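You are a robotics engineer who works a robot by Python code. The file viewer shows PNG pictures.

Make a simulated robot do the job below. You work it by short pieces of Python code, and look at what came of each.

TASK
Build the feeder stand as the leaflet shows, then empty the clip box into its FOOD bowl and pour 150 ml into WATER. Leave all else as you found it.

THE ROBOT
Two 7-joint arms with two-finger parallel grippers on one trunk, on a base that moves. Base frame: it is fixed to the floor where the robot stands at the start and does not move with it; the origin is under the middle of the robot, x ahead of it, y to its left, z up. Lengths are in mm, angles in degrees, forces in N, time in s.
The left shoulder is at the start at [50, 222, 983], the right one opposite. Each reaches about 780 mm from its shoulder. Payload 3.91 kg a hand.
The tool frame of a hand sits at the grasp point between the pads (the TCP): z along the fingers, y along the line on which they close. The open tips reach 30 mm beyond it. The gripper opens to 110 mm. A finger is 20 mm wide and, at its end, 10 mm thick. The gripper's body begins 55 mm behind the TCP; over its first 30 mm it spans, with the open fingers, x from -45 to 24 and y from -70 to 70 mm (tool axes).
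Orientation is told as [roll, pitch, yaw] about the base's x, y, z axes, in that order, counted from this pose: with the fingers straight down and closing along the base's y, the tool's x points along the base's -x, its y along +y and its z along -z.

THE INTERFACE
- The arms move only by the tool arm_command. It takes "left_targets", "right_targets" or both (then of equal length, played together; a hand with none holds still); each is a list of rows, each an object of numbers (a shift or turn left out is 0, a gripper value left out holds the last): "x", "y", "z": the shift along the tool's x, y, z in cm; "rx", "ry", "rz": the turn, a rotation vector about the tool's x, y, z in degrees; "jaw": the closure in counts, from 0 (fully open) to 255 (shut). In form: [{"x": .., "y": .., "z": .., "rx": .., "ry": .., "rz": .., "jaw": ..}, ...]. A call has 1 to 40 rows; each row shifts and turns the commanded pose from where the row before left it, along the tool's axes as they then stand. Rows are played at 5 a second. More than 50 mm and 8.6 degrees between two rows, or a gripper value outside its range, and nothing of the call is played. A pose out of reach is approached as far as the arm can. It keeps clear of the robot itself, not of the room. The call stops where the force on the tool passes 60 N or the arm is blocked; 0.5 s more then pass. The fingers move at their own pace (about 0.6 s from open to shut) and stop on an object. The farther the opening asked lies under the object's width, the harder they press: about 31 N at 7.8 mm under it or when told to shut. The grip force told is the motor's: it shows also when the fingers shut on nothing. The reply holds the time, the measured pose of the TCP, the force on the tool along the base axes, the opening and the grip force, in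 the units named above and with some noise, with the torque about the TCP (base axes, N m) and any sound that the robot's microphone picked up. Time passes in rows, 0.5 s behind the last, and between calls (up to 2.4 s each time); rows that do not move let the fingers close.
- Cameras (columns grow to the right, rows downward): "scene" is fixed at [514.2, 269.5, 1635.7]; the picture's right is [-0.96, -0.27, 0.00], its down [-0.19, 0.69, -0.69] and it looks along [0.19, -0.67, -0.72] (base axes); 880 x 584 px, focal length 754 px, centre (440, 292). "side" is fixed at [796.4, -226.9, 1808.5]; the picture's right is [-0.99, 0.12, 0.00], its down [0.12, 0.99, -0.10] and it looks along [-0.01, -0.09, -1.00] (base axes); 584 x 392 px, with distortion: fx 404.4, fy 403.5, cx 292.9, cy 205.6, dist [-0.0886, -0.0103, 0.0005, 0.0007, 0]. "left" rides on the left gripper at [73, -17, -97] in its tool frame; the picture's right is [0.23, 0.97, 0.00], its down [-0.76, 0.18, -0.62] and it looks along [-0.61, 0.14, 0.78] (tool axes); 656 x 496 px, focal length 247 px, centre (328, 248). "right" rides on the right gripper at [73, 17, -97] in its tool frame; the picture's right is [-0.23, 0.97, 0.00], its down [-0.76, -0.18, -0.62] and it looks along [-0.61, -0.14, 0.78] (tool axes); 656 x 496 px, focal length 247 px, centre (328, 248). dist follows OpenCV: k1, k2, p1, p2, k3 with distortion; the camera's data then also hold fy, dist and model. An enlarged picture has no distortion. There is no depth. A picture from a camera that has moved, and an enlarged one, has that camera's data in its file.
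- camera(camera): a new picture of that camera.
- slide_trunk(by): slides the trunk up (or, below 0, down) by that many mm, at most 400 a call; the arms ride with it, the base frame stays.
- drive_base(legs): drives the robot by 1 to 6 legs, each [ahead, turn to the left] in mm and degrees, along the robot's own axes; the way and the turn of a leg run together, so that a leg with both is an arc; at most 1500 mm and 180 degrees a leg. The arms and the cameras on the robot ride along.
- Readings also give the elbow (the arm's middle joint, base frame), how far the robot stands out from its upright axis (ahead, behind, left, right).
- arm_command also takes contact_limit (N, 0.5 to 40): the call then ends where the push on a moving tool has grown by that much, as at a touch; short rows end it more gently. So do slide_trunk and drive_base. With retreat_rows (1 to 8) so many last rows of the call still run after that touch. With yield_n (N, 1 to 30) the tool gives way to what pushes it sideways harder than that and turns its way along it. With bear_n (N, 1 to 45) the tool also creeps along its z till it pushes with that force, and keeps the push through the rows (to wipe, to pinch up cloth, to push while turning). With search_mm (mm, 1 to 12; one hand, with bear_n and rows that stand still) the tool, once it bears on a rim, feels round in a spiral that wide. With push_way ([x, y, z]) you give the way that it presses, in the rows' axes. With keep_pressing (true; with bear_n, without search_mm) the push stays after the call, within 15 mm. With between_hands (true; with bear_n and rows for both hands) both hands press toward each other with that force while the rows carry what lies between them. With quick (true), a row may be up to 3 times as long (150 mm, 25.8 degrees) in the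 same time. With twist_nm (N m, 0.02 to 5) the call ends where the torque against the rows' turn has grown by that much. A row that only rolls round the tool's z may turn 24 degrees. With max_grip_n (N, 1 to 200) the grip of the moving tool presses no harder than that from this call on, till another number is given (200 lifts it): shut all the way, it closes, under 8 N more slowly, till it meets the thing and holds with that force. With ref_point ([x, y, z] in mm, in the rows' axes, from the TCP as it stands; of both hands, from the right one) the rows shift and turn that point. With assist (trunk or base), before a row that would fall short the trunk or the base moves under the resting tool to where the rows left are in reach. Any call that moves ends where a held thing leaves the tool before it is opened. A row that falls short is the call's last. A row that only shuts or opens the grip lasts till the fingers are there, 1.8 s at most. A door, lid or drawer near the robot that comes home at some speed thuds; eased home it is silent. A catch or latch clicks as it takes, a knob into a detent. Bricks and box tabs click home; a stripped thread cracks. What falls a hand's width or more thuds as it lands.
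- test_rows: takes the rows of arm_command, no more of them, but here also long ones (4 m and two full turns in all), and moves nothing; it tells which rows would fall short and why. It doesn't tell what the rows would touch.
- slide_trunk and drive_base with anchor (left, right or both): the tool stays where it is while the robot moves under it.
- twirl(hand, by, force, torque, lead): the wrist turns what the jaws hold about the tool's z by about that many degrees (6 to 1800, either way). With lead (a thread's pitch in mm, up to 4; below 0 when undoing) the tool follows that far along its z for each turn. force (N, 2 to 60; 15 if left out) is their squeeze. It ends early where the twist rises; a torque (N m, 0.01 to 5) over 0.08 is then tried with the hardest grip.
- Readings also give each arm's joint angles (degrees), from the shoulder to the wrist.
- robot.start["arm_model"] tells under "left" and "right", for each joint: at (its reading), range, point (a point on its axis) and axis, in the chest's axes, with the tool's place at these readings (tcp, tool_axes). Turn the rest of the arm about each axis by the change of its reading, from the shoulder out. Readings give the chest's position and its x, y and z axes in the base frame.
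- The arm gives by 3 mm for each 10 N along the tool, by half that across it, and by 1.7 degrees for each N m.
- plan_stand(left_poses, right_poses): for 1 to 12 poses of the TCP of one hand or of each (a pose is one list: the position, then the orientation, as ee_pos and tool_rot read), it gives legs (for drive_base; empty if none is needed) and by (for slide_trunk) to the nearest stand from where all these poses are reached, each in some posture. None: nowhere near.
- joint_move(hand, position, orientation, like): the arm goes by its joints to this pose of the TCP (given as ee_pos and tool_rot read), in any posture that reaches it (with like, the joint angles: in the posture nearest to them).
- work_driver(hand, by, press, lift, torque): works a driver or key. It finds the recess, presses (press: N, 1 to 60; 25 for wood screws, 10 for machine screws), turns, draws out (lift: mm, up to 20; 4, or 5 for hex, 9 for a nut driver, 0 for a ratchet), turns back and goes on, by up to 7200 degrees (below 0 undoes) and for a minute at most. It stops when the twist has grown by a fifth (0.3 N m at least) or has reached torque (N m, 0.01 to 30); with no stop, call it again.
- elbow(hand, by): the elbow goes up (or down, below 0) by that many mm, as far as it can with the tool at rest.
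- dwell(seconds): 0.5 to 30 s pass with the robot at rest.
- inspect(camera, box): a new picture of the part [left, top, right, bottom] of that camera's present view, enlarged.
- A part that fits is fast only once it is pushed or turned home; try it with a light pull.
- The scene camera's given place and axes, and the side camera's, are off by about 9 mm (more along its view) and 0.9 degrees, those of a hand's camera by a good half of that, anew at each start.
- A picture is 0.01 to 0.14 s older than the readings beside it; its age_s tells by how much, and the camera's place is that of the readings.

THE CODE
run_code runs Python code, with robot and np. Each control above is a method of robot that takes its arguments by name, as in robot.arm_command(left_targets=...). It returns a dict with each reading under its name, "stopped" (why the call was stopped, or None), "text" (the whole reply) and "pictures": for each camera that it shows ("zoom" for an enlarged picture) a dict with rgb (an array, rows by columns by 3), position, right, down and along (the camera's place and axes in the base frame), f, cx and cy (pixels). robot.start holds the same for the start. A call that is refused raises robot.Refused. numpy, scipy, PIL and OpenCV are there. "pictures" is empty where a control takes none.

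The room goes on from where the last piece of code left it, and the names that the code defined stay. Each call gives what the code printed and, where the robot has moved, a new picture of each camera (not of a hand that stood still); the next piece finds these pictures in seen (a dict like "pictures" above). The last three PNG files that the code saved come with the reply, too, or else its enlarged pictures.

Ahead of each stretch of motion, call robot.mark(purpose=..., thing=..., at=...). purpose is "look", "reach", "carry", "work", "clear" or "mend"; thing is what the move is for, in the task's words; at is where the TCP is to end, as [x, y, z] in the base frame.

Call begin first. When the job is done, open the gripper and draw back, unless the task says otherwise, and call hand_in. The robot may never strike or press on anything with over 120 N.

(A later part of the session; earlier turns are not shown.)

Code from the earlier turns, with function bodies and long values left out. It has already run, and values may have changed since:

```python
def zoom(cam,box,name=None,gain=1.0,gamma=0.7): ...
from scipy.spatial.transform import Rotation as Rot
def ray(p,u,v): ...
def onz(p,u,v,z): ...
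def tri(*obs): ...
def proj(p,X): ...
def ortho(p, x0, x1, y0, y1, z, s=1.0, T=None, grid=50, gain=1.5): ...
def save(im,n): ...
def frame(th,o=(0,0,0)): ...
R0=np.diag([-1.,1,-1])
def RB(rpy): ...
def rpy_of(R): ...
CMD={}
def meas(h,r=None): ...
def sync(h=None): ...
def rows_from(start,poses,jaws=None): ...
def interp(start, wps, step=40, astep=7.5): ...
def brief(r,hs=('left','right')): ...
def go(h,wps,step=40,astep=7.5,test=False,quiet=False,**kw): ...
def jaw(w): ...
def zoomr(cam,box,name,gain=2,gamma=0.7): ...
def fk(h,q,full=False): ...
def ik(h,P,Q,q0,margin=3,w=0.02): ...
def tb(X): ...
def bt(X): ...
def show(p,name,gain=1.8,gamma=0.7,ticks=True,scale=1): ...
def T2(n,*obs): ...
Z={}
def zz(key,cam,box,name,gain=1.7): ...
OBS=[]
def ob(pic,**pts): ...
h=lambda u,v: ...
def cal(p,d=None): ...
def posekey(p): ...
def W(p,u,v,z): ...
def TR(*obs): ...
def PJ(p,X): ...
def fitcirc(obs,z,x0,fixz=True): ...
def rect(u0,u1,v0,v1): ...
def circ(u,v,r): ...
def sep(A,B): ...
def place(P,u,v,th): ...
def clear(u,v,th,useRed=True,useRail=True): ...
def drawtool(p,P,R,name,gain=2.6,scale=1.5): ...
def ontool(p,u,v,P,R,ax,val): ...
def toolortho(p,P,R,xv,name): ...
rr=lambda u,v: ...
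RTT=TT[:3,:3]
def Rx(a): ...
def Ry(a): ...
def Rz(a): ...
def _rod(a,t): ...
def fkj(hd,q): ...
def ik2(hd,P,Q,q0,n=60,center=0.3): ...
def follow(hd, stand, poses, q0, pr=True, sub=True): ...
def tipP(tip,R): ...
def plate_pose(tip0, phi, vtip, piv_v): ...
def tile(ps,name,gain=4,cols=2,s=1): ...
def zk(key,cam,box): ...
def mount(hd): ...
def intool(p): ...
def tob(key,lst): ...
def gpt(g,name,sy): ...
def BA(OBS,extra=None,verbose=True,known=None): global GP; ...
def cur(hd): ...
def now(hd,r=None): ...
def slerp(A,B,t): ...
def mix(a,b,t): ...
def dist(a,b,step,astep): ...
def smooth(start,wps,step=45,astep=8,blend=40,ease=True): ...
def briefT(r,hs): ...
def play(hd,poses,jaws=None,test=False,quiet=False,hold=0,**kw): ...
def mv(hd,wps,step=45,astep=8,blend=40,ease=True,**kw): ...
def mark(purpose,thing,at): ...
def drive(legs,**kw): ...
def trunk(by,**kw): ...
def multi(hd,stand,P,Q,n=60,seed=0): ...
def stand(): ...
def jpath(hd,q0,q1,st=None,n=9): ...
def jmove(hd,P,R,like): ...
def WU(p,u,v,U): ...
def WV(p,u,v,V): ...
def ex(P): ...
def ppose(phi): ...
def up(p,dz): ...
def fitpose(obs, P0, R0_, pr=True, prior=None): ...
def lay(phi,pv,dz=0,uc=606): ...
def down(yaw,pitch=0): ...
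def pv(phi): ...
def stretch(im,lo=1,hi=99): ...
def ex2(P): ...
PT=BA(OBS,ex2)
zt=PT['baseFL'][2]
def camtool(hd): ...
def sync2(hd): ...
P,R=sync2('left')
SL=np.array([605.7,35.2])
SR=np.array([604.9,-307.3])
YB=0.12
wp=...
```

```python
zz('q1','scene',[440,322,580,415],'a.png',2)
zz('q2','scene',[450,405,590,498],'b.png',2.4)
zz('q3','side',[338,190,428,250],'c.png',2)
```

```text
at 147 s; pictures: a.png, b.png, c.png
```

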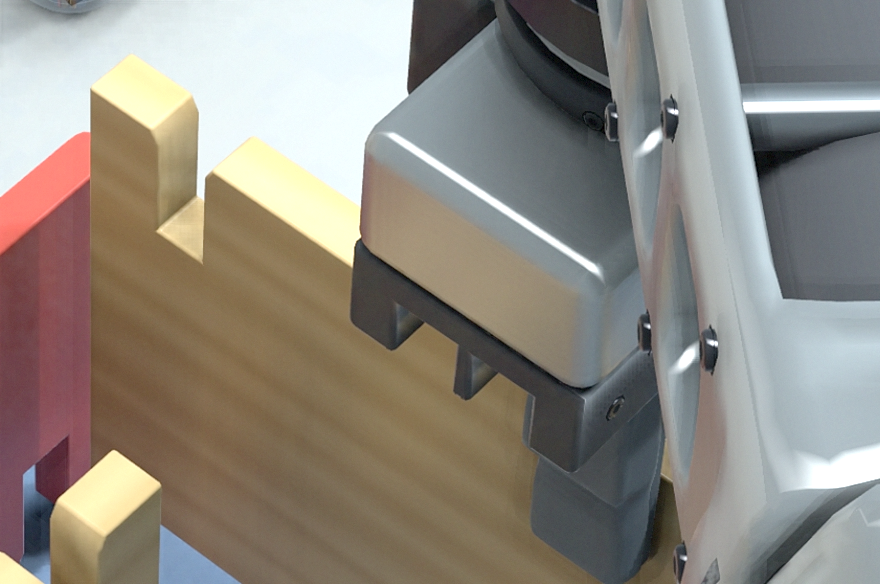

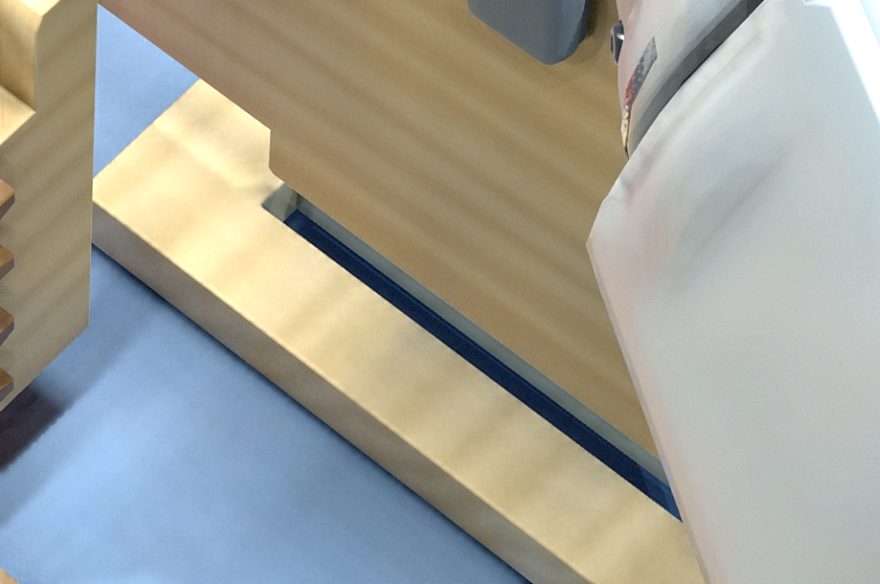

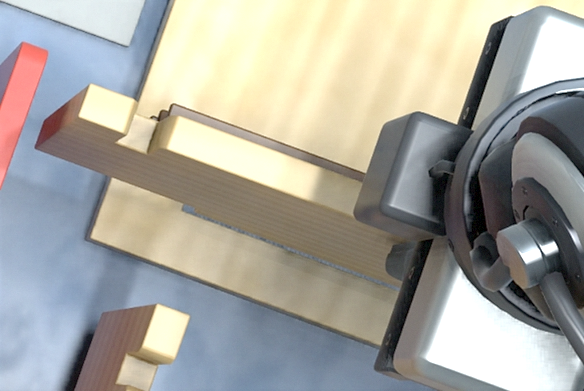

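```python
Pt,Rt=now('left')
obs=[(Z['q1'],(91,90),(124.6,5.9,118)),(Z['q1'],(132,54),(124.6,-5.9,118)),(Z['q1'],(156,231),(108,5.9,90)),(Z['q1'],(203,264),(96,5.9,90)),(Z['q2'],(270,129),(60,5.9,0)),
(Z['q3'],(90,83),(124.6,-5.9,118)),(Z['q3'],(79,114),(124.6,5.9,118)),(Z['q3'],(35,147),(124.6,5.9,0))]
pri=lambda P,R: np.r_[(R.T@(Pt-P))[1]/0.7,Rot.from_matrix(R@R0@Rt.T).as_rotvec(degrees=True)/[0.3,0.6,0.3]]
Pp,Rq=fitpose(obs,np.array([606,36,850.]),np.eye(3),prior=pri)
print('tool in panel',Rq.T@(Pt-Pp))
V=Pp[1]+5.9
for uv in [(97,2),(270,129),(270,170),(276,177),(655,458)]: print(uv,WV(Z['q2'],*uv,V))
print('slot',W(Z['q2'],261,205,818.7),W(Z['q2'],682,522,818.7),W(Z['q3'],181,210,818.7))
for uv in [(104,178),(385,286),(190,209),(388,283)]: print(uv,W(Z['q3'],*uv,Pp[2]),W(Z['q3'],*uv,Pp[2]-15))
```

```text
fit [604.8  36.8 849.5] [-0.05, 0.42, -0.32] res [ 0.1 -0.2  0.6  0.2  0.   0.2  0.3  0.3 -0.  -0.8 -0.1 -0.3 -0.8  1.3
 -0.2  0.3  0.5  0.2  0.7 -0.7]
tool in panel [  1.5   0.4 124.4]
(97, 2) [710.2  42.7 848.8]
(270, 129) [664.5  42.7 849. ]
(270, 170) [663.8  42.7 835.4]
(276, 177) [662.1  42.7 834.6]
(655, 458) [568.2  42.7 834.8]
slot [666.4  41.3 818.7] [560.5  41.6 818.7] [666.6  41.4 818.7]
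(104, 178) [701.7  43.8 849.5] [699.9  42.  834.5]
(385, 286) [591.8  45.5 849.5] [588.2  43.7 834.5]
(190, 209) [668.2  43.6 849.5] [665.9  41.8 834.5]
(388, 283) [591.1  44.1 849.5] [587.6  42.3 834.5]
at 147 s; pictures: none, as the robot has not moved
```

```python
def corrected(hd,Pobj,Robj,Ptgt,Rtgt):
    P,R=cur(hd);D=Rtgt@Robj.T;return (Ptgt+D@(P-Pobj),D@R)
Pc,Rc=corrected('left',Pp,Rq,np.array([605.8,35.2,Pp[2]]),Rz(0.1)@Ry(0.15))
zs=Pp[2]
def at(sh): return (Pc+[0,0,sh-zs],Rc)
r=play('left',[at(843),at(838)],hold=2)
r=mv('left',[at(816)],step=3,ease=False,contact_limit=6)
print('shoulder z',now('left')[0][2]-124.4)
```

```text
left P [608.7  33.5 962.9] tip [608.9  33.6 932.9] rpy [ 0.1 -0.3  0.5] F [-0.2  0.2 -2.5] T [-0.02, 0.01, -0.04] w 11.5 g 30.9 el [ 398.6  231.2 1176.3] q [124.2, 45.3, -117.6, 101.5, 112.2, -83.8, 47.9]
  stopped: None | t 148.1 | base [ 174.  -195.3 1060.4] 1.7 {}
left P [608.6  33.6 944.5] tip [608.7  33.6 914.5] rpy [ 0.  -0.2  0.5] F [-0.   0.2 -1.5] T [-0.02, 0.01, -0.14] w 11.5 g 30.7 el [ 402.9  234.9 1167.2] q [122.1, 45.8, -118.0, 102.4, 110.4, -81.9, 48.4]
  stopped: stopped in row 8 (left hand): the force on the tool changed by as much as was asked; the commanded pose now lies on the row's line, as far along as the tool got | t 150.5 | base [ 174.  -195.3 1060.3] 1.7 {}
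shoulder z 820.1
at 150 s; pictures: scene, left, side
```

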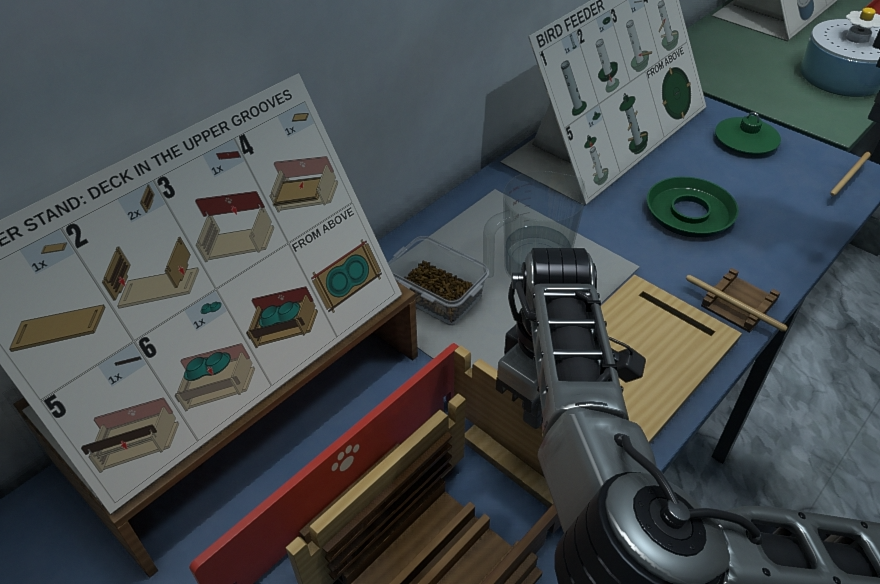

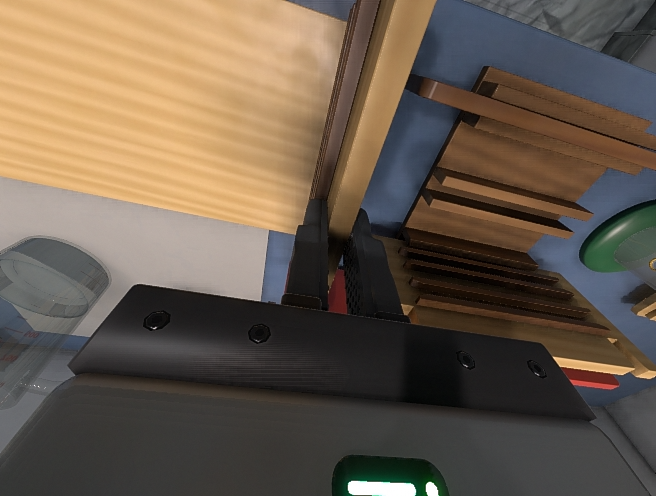

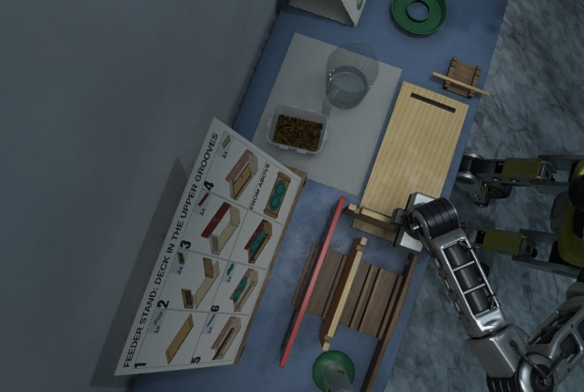

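```python
mark('work','side panel',[608,34,942])
P,R=cur('left')
r=play('left',[(P-[0,0,d],Rz(-0.15)@R) for d in (1.5,3,4.5,6,7.5,9)],contact_limit=22)
print('shoulder z',now('left')[0][2]-124.4);print([l for l in r['text'].split('\n') if 'sound' in l or 'click' in l or 'hear' in l])
zz('q2','scene',[450,405,590,498],'b.png',2.4)
```

```text
left P [608.6  33.2 944.4] tip [608.8  33.3 914.4] rpy [ 0.1 -0.2  0.4] F [-1.3  3.4 15.4] T [0.09, 0.27, -0.18] w 11.5 g 30.8 el [ 406.3  229.1 1170.8] q [121.8, 45.6, -117.8, 102.2, 110.2, -81.9, 48.4]
  stopped: None | t 151.9 | base [ 174.  -195.3 1058. ] 1.7 {}
shoulder z 820.0
[]
at 152 s; pictures: scene, side, b.png
```

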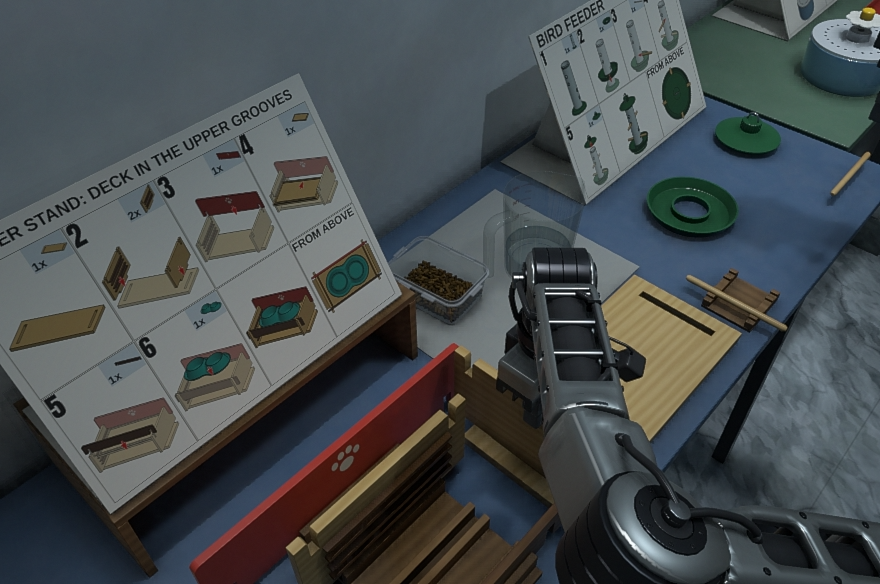

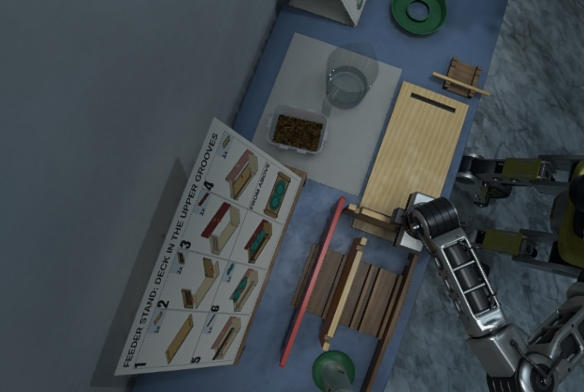

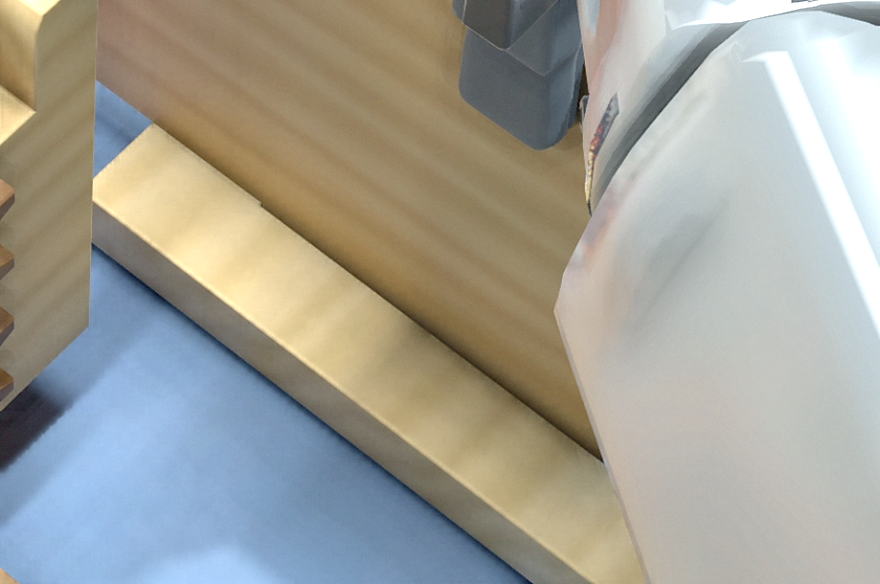

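```python
P,R=cur('left')
r=play('left',[(P+[0.3,0.8,-d],R) for d in (2,4,6,8)],hold=2)
print('shoulder z',now('left')[0][2]-124.4,r.get('left_mean force'))
zz('q2b','scene',[465,415,525,455],'b.png',2.4)
```

```text
left P [607.2  32.6 943.8] tip [607.6  32.7 913.8] rpy [ 0.2 -0.9  0.4] F [-1.9  2.4 28.1] T [0.12, 0.13, -0.2] w 11.5 g 30.7 el [ 402.3  232.8 1168.2] q [121.6, 45.9, -117.7, 102.7, 109.5, -81.4, 48.7]
  stopped: None | t 153.2 | base [ 174.  -195.3 1060.3] 1.7 {}
shoulder z 819.4 [-0.9, 3.18, 28.78]
at 153 s; pictures: scene, side, b.png
```

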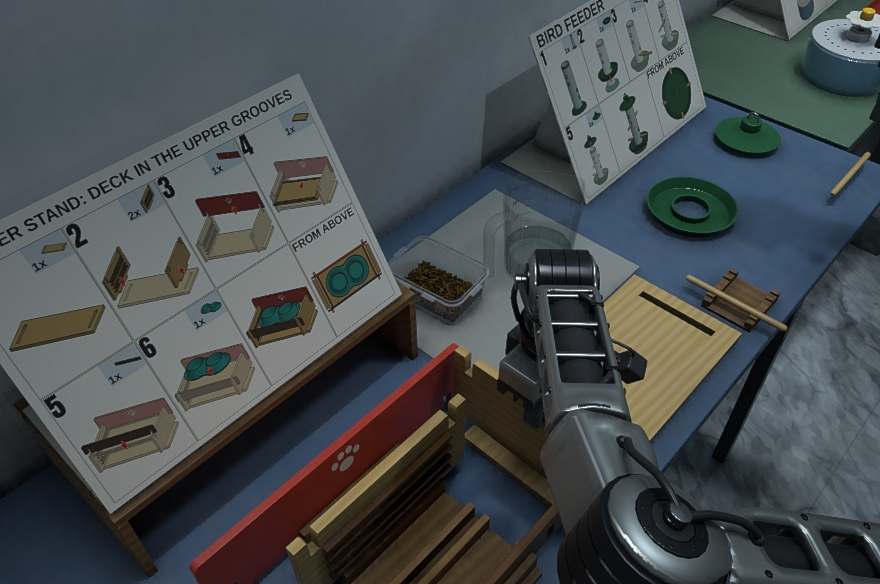

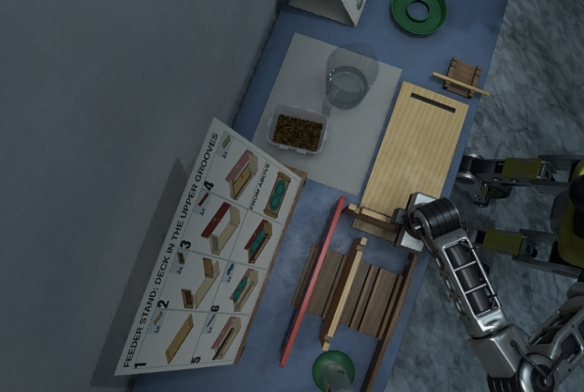

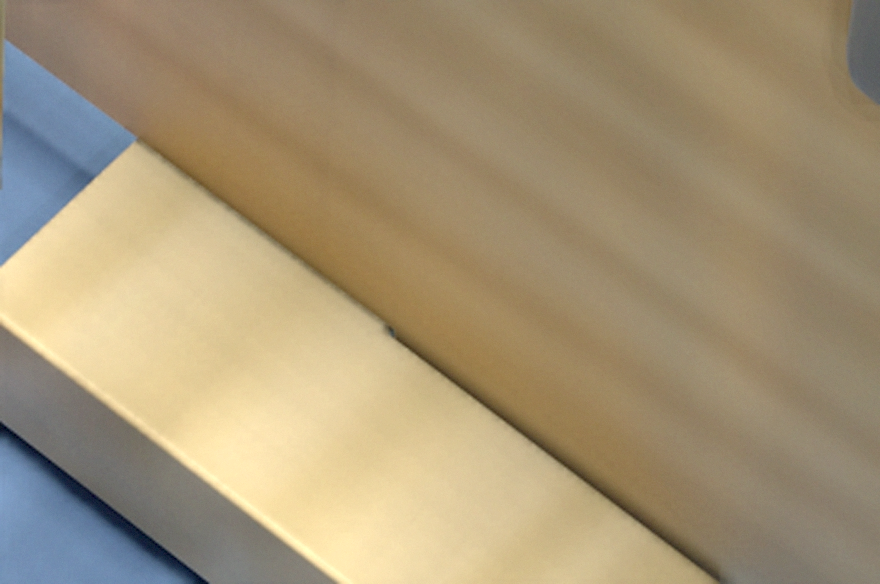

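```python
P,R=cur('left');print(P)
tgt=np.array([P[0]-0.3,P[1]+0.5,947.0])
r=play('left',[(P+(tgt-P)*t,R) for t in (.35,.7,.9,1)],hold=3)
print('shoulder z',now('left')[0][2]-124.4,r.get('left_mean force'))
zz('q2c','scene',[465,415,525,455],'b.png',2.4)
```

```text
[608.9  34.4 927.5]
left P [608.6  33.9 945.1] tip [608.8  33.7 915.1] rpy [-0.3 -0.4  0.3] F [ 1.  -1.6 -4.1] T [-0.16, -0.12, -0.15] w 11.5 g 30.6 el [ 399.6  236.7 1165.8] q [121.7, 46.4, -117.2, 102.6, 110.1, -82.2, 48.4]
  stopped: None | t 154.7 | base [ 174.  -195.3 1058.9] 1.7 {}
shoulder z 820.7 [0.21, -1.99, -4.39]
at 155 s; pictures: scene, side, b.png
```

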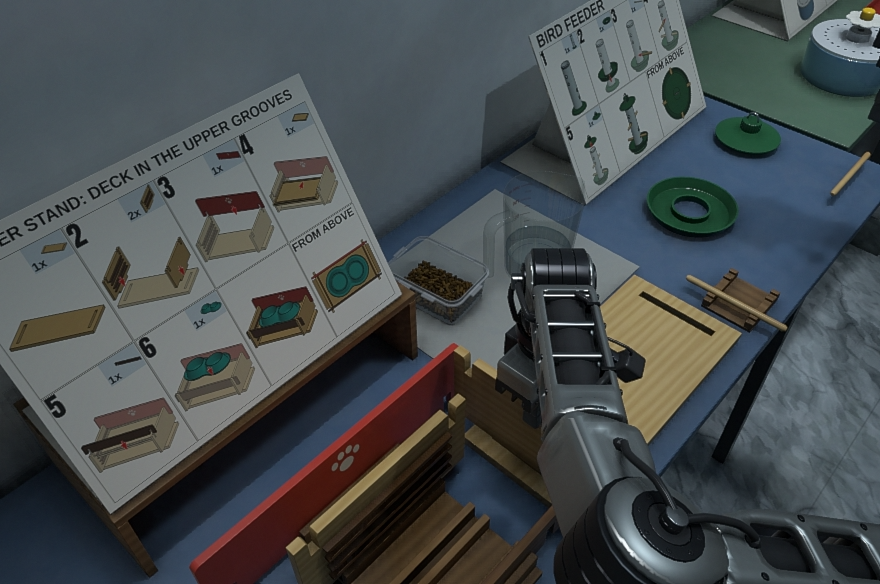

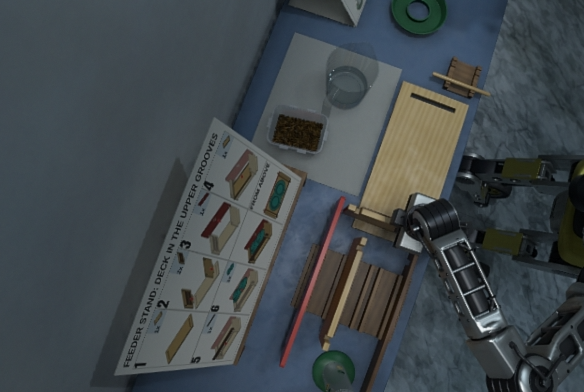

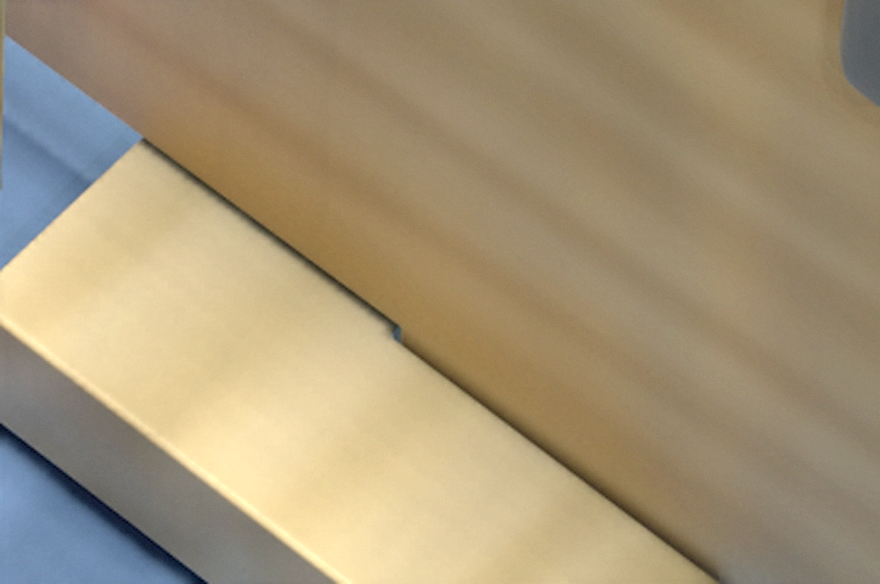

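```python
P,R=cur('left')
r=play('left',[(P+[0,0.3,-d],Rz(-0.2)@R) for d in (2.5,5,7)],hold=1)
mark('clear','side panel',[608,35,1000])
P,R=cur('left');P2=np.array([P[0],P[1],944.]);
r=play('left',[(P2,R,),(P2,R)],[jaw(36)]*2,quiet=True)
wp=[(P2+[0,0,55],R,None,25),(np.array([660,150,1010.]),down(65),jaw(36),50),(np.array([677,213,995.]),down(90),None,12),(np.array([677,213,948.5]),down(90))]
if mv('left',wp,test=True):
    mark('reach','second side panel',[677,213,948.5]);r=mv('left',wp[:-1]+[(np.array([677,213,980.]),down(90))],hold=2)
```

```text
left P [608.   34.9 944.1] tip [608.5  34.9 914.1] rpy [ 0.  -0.9  0.5] F [-3.5 -2.   4.3] T [-0.08, -0.22, -0.14] w 11.5 g 31.1 el [ 401.4  234.6 1165. ] q [121.5, 46.4, -117.3, 103.0, 109.5, -81.8, 48.8]
  stopped: None | t 155.6 | base [ 173.9 -195.3 1059.8] 1.7 {}
test 14 every row is in reach
left P [676.4 214.  979.4] tip [676.4 213.9 949.4] rpy [ 0.   0.1 90. ] F [ 0.6 -0.3 -0.3] T [0.0, 0.0, 0.01] w 35.8 g 0.0 el [ 388.6  248.5 1158.9] q [122.1, 49.6, -123.4, 67.8, 111.5, -90.7, 100.6]
  stopped: None | t 159.4 | base [ 174.  -195.3 1058.7] 1.7 {}
at 159 s; pictures: scene, left, side
```

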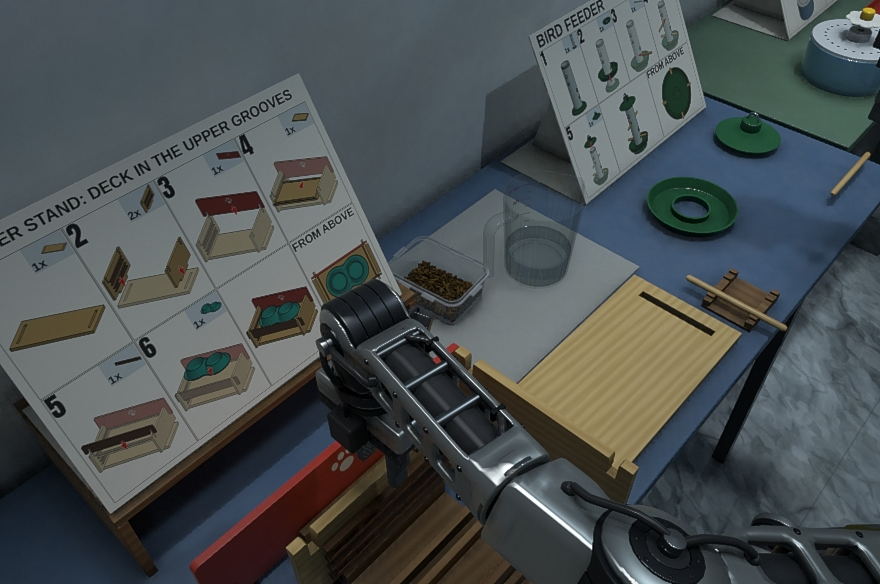

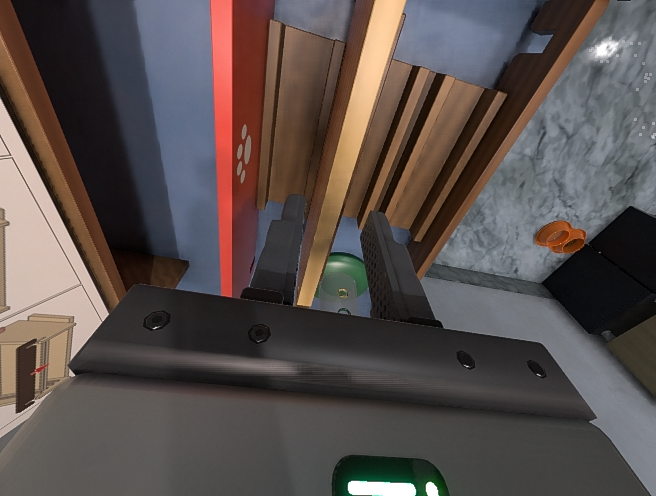

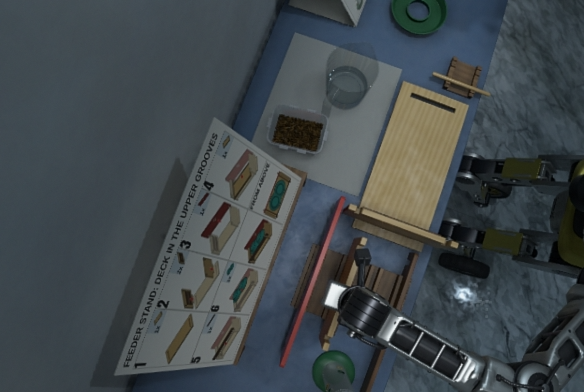

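```python
r=mv('left',[(np.array([677.3,212.7,948.5]),down(90),jaw(28))],step=15,quiet=True)
r=play('left',[cur('left')],[255],hold=1)
P,R=cur('left')
wp=[(P+[0,0,45],R,None,10),(np.array([672,205,1104.]),down(88),None,25),(np.array([620,0,1104.]),down(35),None,60),(np.array([SR[0]+1.5,SR[1]+20,1070.]),down(YB),None,50),(np.array([SR[0]+1.5,SR[1],972.]),down(YB))]
if mv('left',wp,test=True):
    mark('carry','second side panel',[SR[0],SR[1],942])
    ps,js=smooth((P+[0,0,16],R),wp,step=40)
    r=play('left',[(P+[0,0,5],R),(P+[0,0,16],R)]+ps,hold=4);print(r.get('left_mean force'),cur('left')[0])
```

```text
left P [677.2 213.1 948.3] tip [677.3 213.1 918.3] rpy [-0.2 -0.1 90. ] F [0.9 1.3 0.3] T [-0.01, -0.14, 0.0] w 11.4 g 31.3 el [ 389.3  254.6 1143.7] q [118.0, 51.5, -121.1, 70.3, 108.8, -87.8, 102.0]
  stopped: None | t 161.4 | base [ 174.  -195.3 1058.6] 1.7 {}
test 19 every row is in reach
left P [ 605.3 -306.6  971.7] tip [ 605.3 -306.6  941.7] rpy [0.1 0.  0.4] F [ 0.9 -0.3 -1.9] T [0.03, -0.01, 0.0] w 11.4 g 30.7 el [ 483.2  -45.4 1168.8] q [113.2, -11.9, -101.9, 61.8, 117.8, -86.9, 69.1]
  stopped: None | t 166.9 | base [ 174.  -195.3 1059.1] 1.7 {}
[0.01, 0.0, -3.16] [ 606.4 -307.3  972. ]
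at 167 s; pictures: scene, left, side
```

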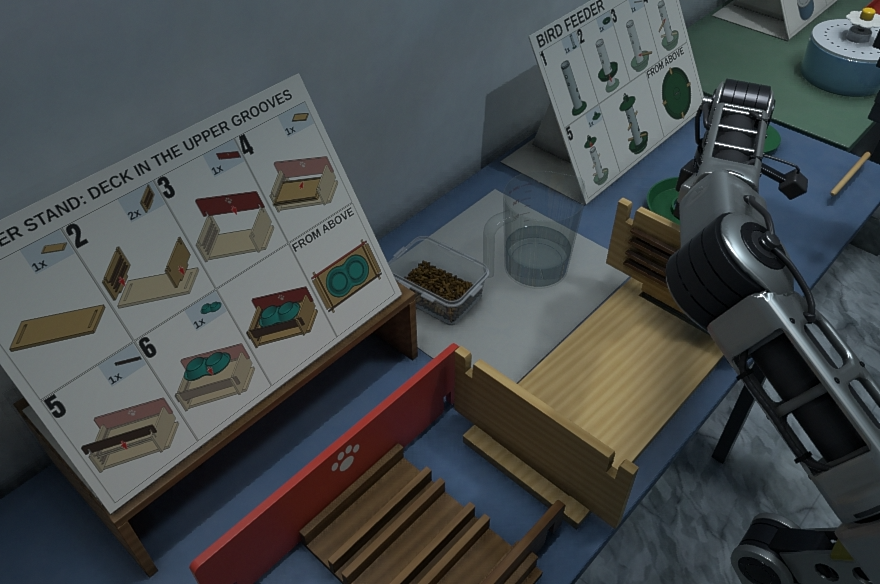

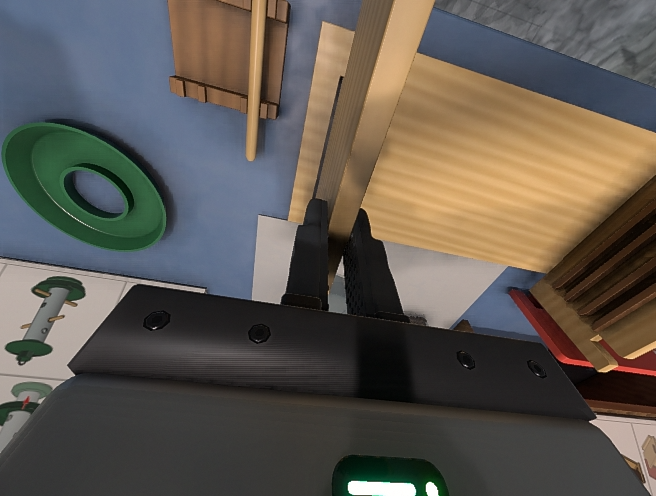

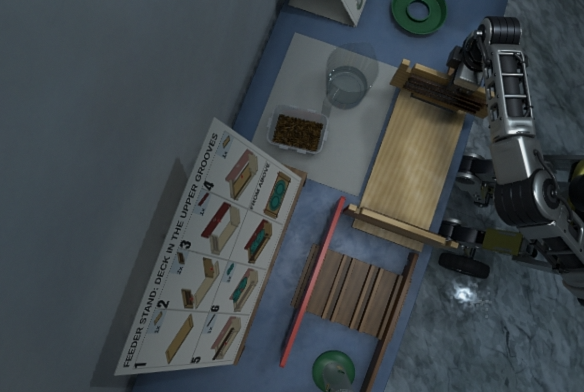

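```python
zz('q4','scene',[590,190,760,330],'a.png',2)
zz('q5','side',[382,52,492,126],'b.png',2.4)
zz('q6','left',[270,10,400,230],'c.png',2)
```

```text
at 167 s; pictures: a.png, b.png, c.png
```

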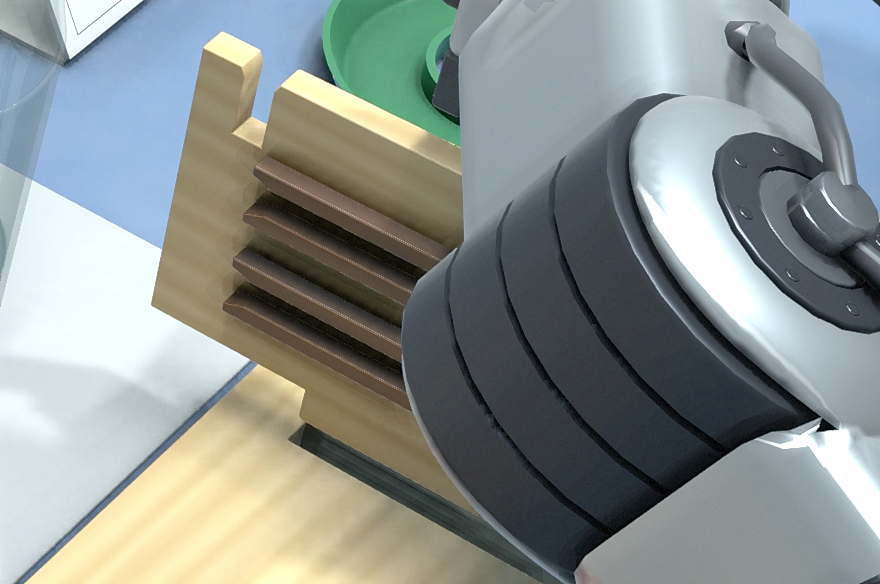

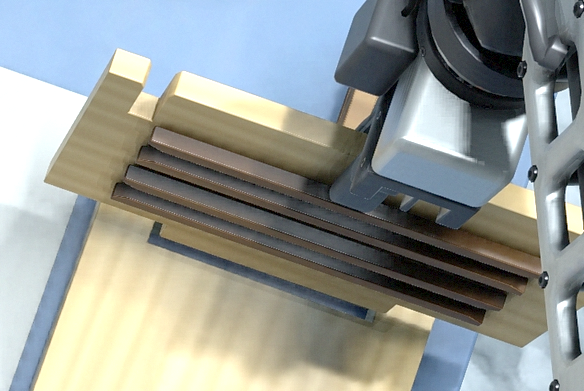

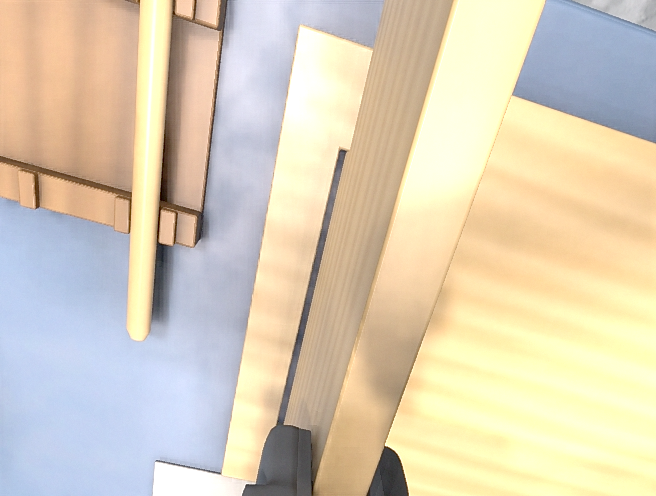

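```python
Pt,Rt=now('left')
obs=[(Z['q4'],(203,48),(124.6,5.9,118)),(Z['q4'],(222,31),(124.6,-5.9,118)),(Z['q4'],(232,132),(108,5.9,90)),(Z['q4'],(151,304),(124.6,5.9,0)),(Z['q4'],(305,390),(60,5.9,0)),
(Z['q5'],(117,48),(124.6,-5.9,118)),(Z['q5'],(110,70),(124.6,5.9,118)),(Z['q5'],(44,182),(124.6,5.9,0)),(Z['q5'],(522,347),(-124.6,5.9,0)),(Z['q5'],(164,223),(60,5.9,0)),(Z['q5'],(395,303),(-60,5.9,0))]
Pp,Rq=fitpose(obs,np.array([605,-307,848.]),np.eye(3),prior=pri)
print('tool in panel',Rq.T@(Pt-Pp))
print('slot',W(Z['q4'],287,439,818.7),W(Z['q5'],147,243,818.7),W(Z['q5'],370,324,818.7),W(Z['q6'],338,148,818.7),W(Z['q6'],278,423,818.7),'corner',W(Z['q6'],300,25,818.7),W(Z['q6'],221,474,818.7))
def onplane(p,u,v,P,R,ax,val):
    o,d=ray(cal(p),u,v);o=R.T@(tb(o)-P);d=R.T@tb(d);return o+d*(val-o[ax])/d[ax]
print('tab edge by hand cam',[onplane(Z['q6'],u,v,Pp,Rq,2,-14.5) for u,v in [(340,190),(288,423)]],'shoulder',[onplane(Z['q6'],u,v,Pp,Rq,2,0) for u,v in [(384,1),(373,47)]])
zz('q7','scene',[615,210,675,270],'a.png',2.6)
```

```text
fit [ 603.9 -306.1  847.3] [0.27, -0.07, 0.4] res [ 0.4  0.2  0.5  0.6 -0.2  0.8 -0.4 -0.3 -0.4 -1.5 -0.1 -0.6 -1.   0.8
 -0.7 -0.7 -0.5 -0.1  1.5  0.5  1.   0.4  0.1  0.6 -0.1 -0. ]
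tool in panel [  1.5   0.  124.4]
slot [ 665.9 -301.2  818.7] [ 665.3 -300.5  818.7] [ 545.2 -299.5  818.7] [ 545.6 -314.8  818.7] [ 659.7 -313.7  818.7] corner [ 516.5 -336.   818.7] [ 695.6 -336.7  818.7]
tab edge by hand cam [array([-47.2,  -5.2, -14.5]), array([ 47.5,  -4.4, -14.5])] shoulder [array([-96.4,  -6.2,   0. ]), array([-86.1,  -6.3,   0. ])]
at 167 s; pictures: a.png
```

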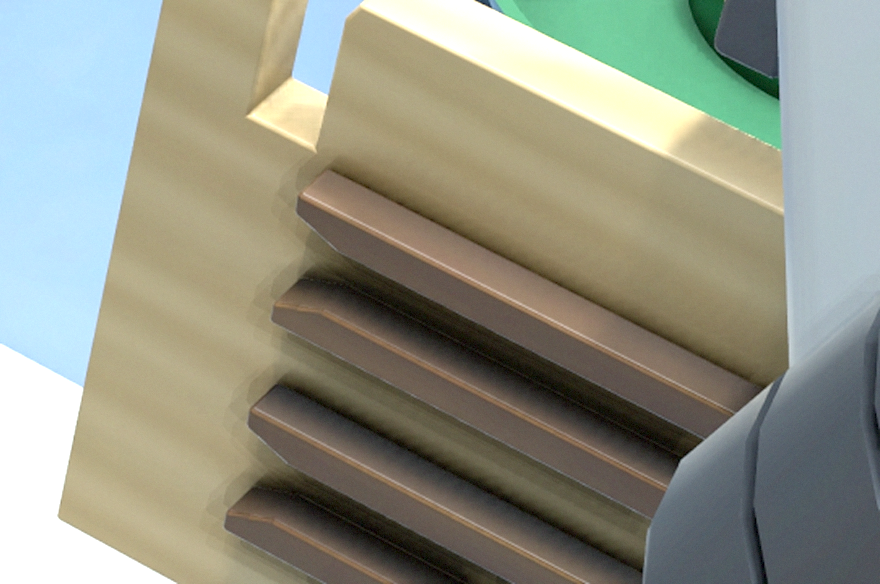

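```python
print('rib top wall',onplane(Z['q7'],330,168,Pp,Rq,1,5.9),onplane(Z['q7'],750,383,Pp,Rq,1,5.9))
for uv in [(298,197),(297,216),(337,256),(600,362),(600,396),(272,305),(325,312),(272,323),(600,452),(600,490),(249,410),(290,467),(225,513),(275,519),(225,530)]: print(uv,onplane(Z['q7'],*uv,Pp,Rq,1,13.9))
Pc,Rc=corrected('left',Pp,Rq,np.array([605.5,-307.2,Pp[2]]),Rz(0.0));zs=Pp[2]
r=play('left',[at(842),at(838)],hold=2)
r=mv('left',[at(815)],step=3,ease=False,contact_limit=6)
print('shoulder z',now('left')[0][2]-124.4)
```

```text
rib top wall [93.4  5.9 88.5] [24.7  5.9 88.3]
(298, 197) [93.7 13.9 88. ]
(297, 216) [93.2 13.9 84.6]
(337, 256) [85.7 13.9 81.3]
(600, 362) [43.5 13.9 86.2]
(600, 396) [42.1 13.9 80.5]
(272, 305) [93.8 13.9 67. ]
(325, 312) [85.5 13.9 70.6]
(272, 323) [93.2 13.9 63.9]
(600, 452) [39.9 13.9 71.1]
(600, 490) [38.4 13.9 64.6]
(249, 410) [93.6 13.9 46.3]
(290, 467) [85.2 13.9 39.9]
(225, 513) [93.6 13.9 25.2]
(275, 519) [85.6 13.9 29. ]
(225, 530) [93.  13.9 22.1]
left P [ 608.7 -307.9  962.9] tip [ 608.8 -307.8  932.9] rpy [ 0.2 -0.1 -0.2] F [-0.2 -0.3 -2.5] T [0.0, -0.02, -0.02] w 11.4 g 30.8 el [ 486.4  -43.8 1162.6] q [112.2, -12.0, -102.3, 61.7, 117.0, -86.2, 68.5]
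  stopped: None | t 167.8 | base [ 174.  -195.3 1059.1] 1.7 {}
left P [ 608.1 -307.4  944.2] tip [ 608.1 -307.5  914.2] rpy [-0.2  0.  -0.1] F [-1.  -0.2 -2.1] T [-0.03, -0.06, 0.02] w 11.4 g 30.7 el [ 488.2  -45.  1153.7] q [110.2, -11.8, -103.0, 63.1, 115.5, -84.3, 69.4]
  stopped: stopped in row 8 (left hand): the force on the tool changed by as much as was asked; the commanded pose now lies on the row's line, as far along as the tool got | t 170.2 | base [ 174.  -195.3 1059.1] 1.7 {}
shoulder z 819.8000000000001
at 170 s; pictures: scene, left, side
```

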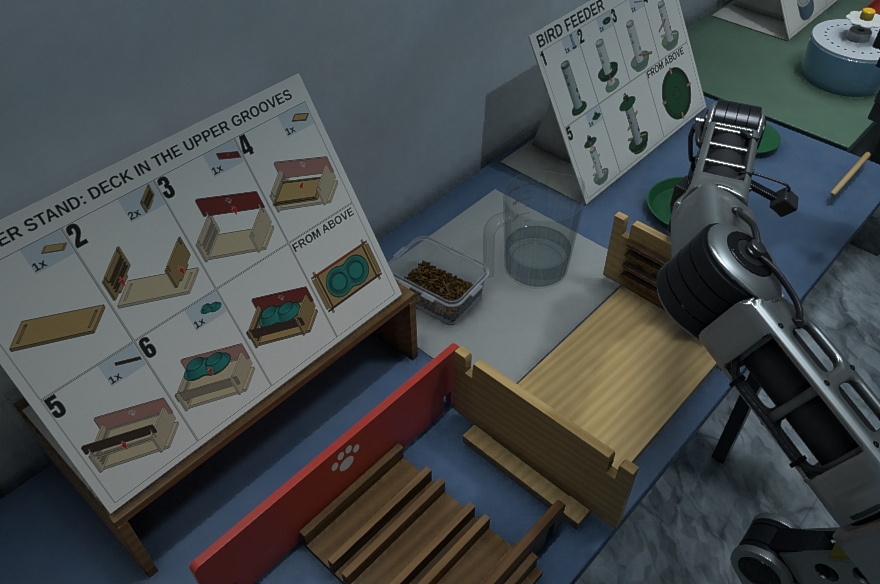

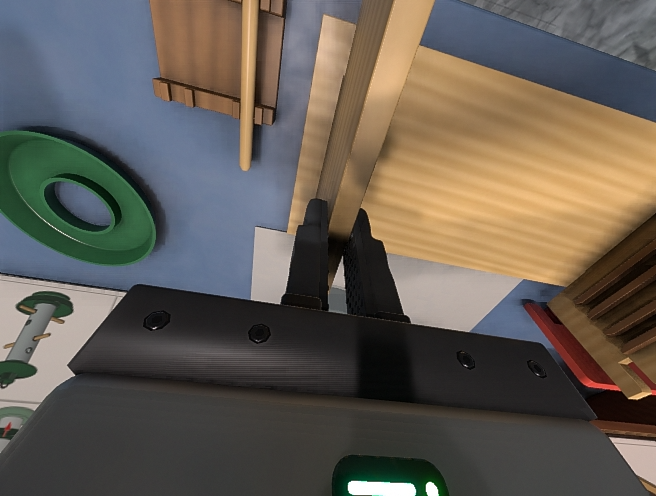

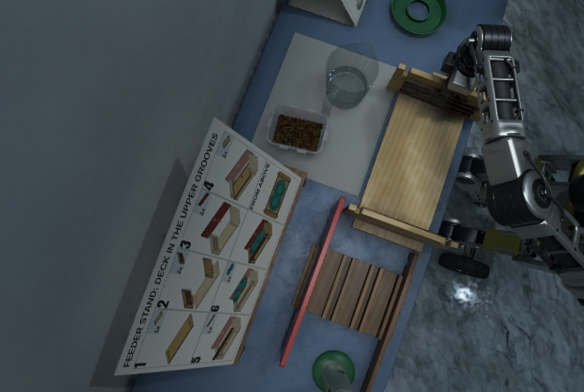

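```python
mark('work','second side panel',[608,-307,943])
P,R=cur('left')
r=play('left',[(P-[0,0,d],R) for d in (3,6,9,11)],hold=1)
print('shoulder z',now('left')[0][2]-124.4)
zz('q8','scene',[600,255,680,308],'a.png',2.4)
mark('clear','second side panel',[608,-307,1000])
r=play('left',[(P-[0,0,5],R),(P-[0,0,1.5],R),(P-[0,0,1.5],R)],[None,None,jaw(36)],quiet=True)
print('red',TR((Z['r5a'],108,203),(Z['sc1'],303,150))[0],WU(Z['r5a'],122,190,742),WU(Z['r5a'],215,378,742),WU(Z['r5a'],530,322,742),WU(Z['r5a'],179,236,742),WU(Z['l2b'],333,322,742))
wp=[(P+[0,0,55],R,None,25),(np.array([700,0,1020.]),down(-50),jaw(34),100),(np.array([747,213,985.]),down(-90),None,25),(np.array([747,213,950.]),down(-90))]
if mv('left',wp+[(np.array([747,213,912.]),down(-90)),(np.array([747,213,1070.]),down(-90)),(np.array([707,-136,1070.]),down(-90)),(np.array([707,-136,975.]),down(-90))],test=True):
    mark('reach','back panel',[747,213,912]);r=mv('left',wp,hold=2)
```

```text
left P [ 608.  -306.9  944.2] tip [ 608.1 -307.2  914.2] rpy [-0.5 -0.1  0. ] F [ 1.2 -0.5 20.4] T [0.06, 0.1, -0.05] w 11.4 g 30.8 el [ 492.4  -43.6 1152.8] q [109.9, -11.5, -102.8, 63.3, 115.1, -84.0, 69.5]
  stopped: None | t 171.2 | base [ 174.  -195.3 1058.9] 1.7 {}
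shoulder z 819.8000000000001
red [743.6  16.3 810.7] [742.   19.9 810.3] [742.   19.9 918.6] [742.  144.4 919.3] [742.   33.8 842.5] [742.  409.3 811. ]
test 28 left hand would fall short: row 18 (row 18: joint 4 at its end (1 is at the shoulder); short by 21.0 mm and 0.0 degrees; another posture of the arm reaches the last pose; with assist the robot looks for a place from which the rows are in reach)
at 172 s; pictures: scene, left, side, a.png
```

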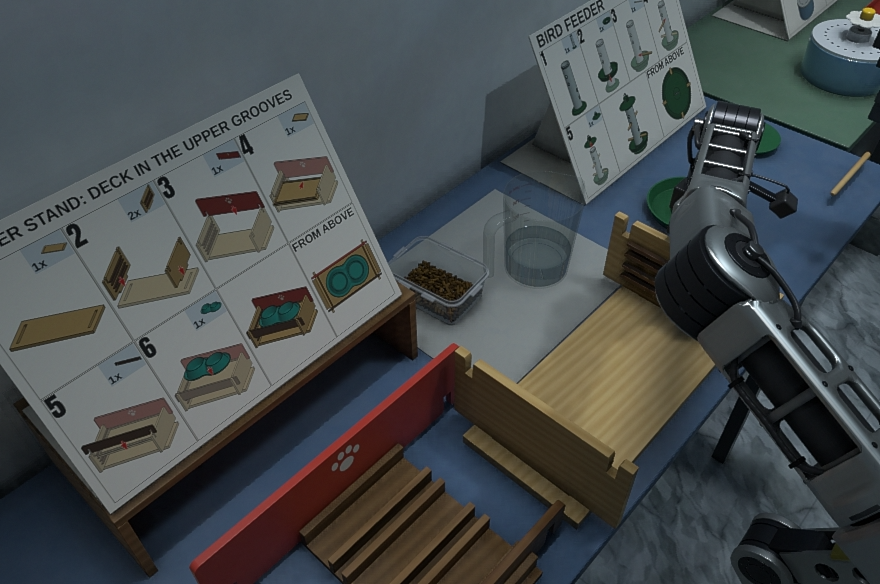

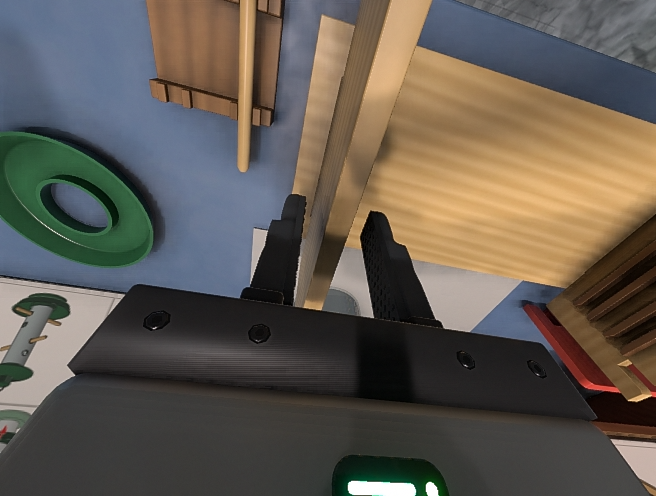

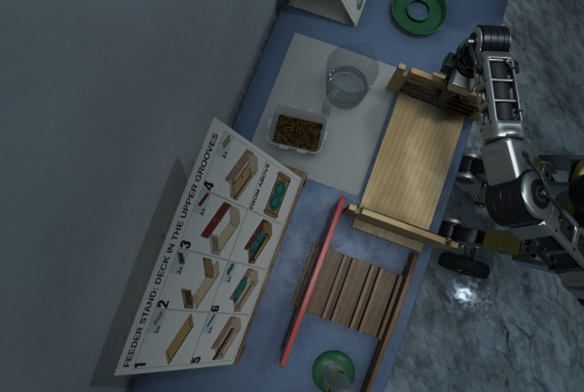

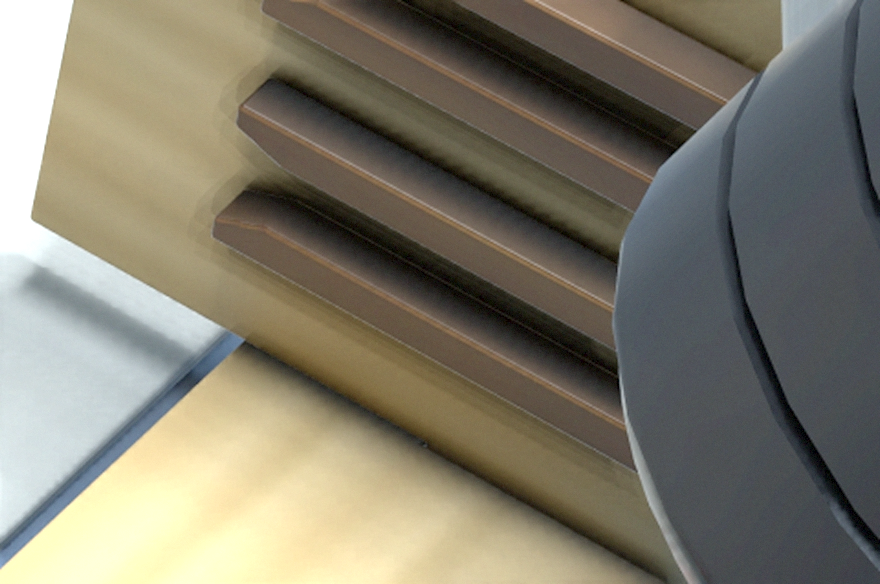

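```python
carry=[(np.array([747,213,945.]),down(-90),None,8),(np.array([746,110,1052.]),down(-90),None,25),(np.array([707,-136,1052.]),down(-90),None,25),(np.array([707,-136,1040.]),down(-90))]
if mv('left',wp+[(np.array([747,213,912.]),down(-90))]+carry+[(np.array([707,-136,975.]),down(-90))],test=True):
    mark('reach','back panel',[747,213,912]);r=mv('left',wp,hold=2)
```

```text
test 27 every row is in reach
left P [747.3 213.5 951.1] tip [747.3 213.3 921.1] rpy [ -0.1  -0.4 -89.9] F [0.5 0.1 0.3] T [0.04, -0.0, 0.01] w 33.7 g 0.1 el [ 461.3  190.  1106.4] q [101.3, 35.2, -98.6, 36.4, 97.5, -96.2, -90.9]
  stopped: None | t 175.6 | base [ 174.  -195.3 1058.9] 1.7 {}
at 176 s; pictures: scene, left, side
```

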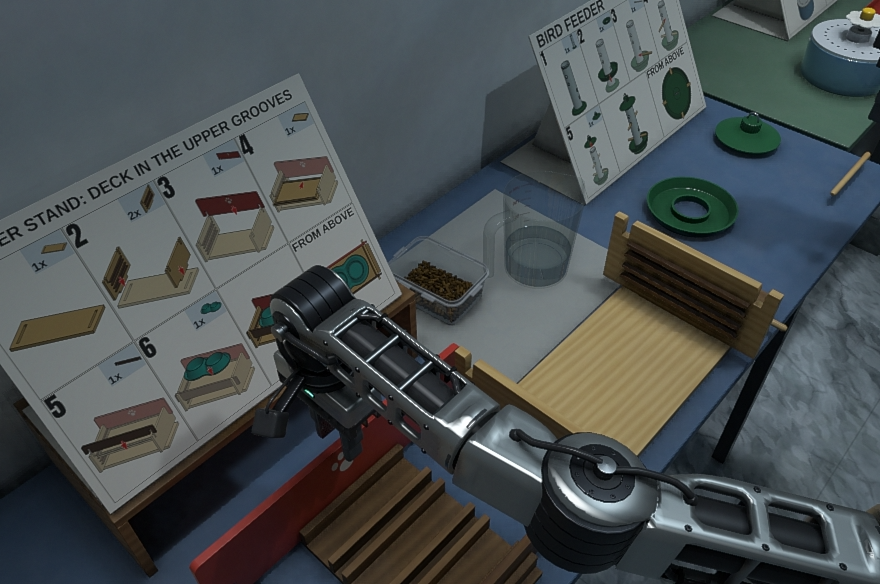

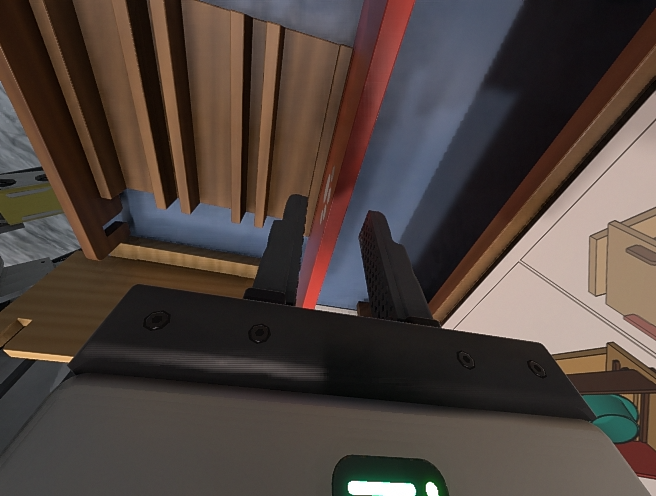

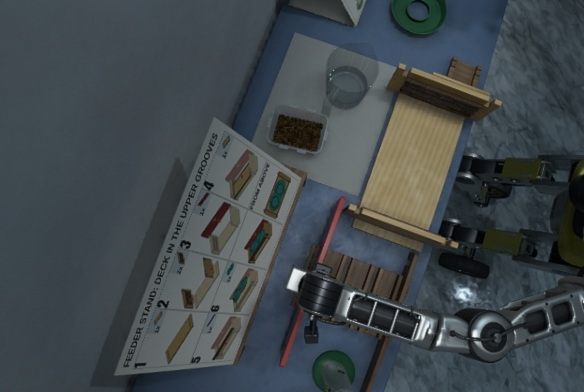

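```python
zz('n1','scene',[595,200,795,370],'a.png',1.8)
zz('n2','side',[380,52,510,139],'b.png',2)
zz('n3','side',[338,185,468,272],'c.png',2)
```

```text
at 176 s; pictures: a.png, b.png, c.png
```

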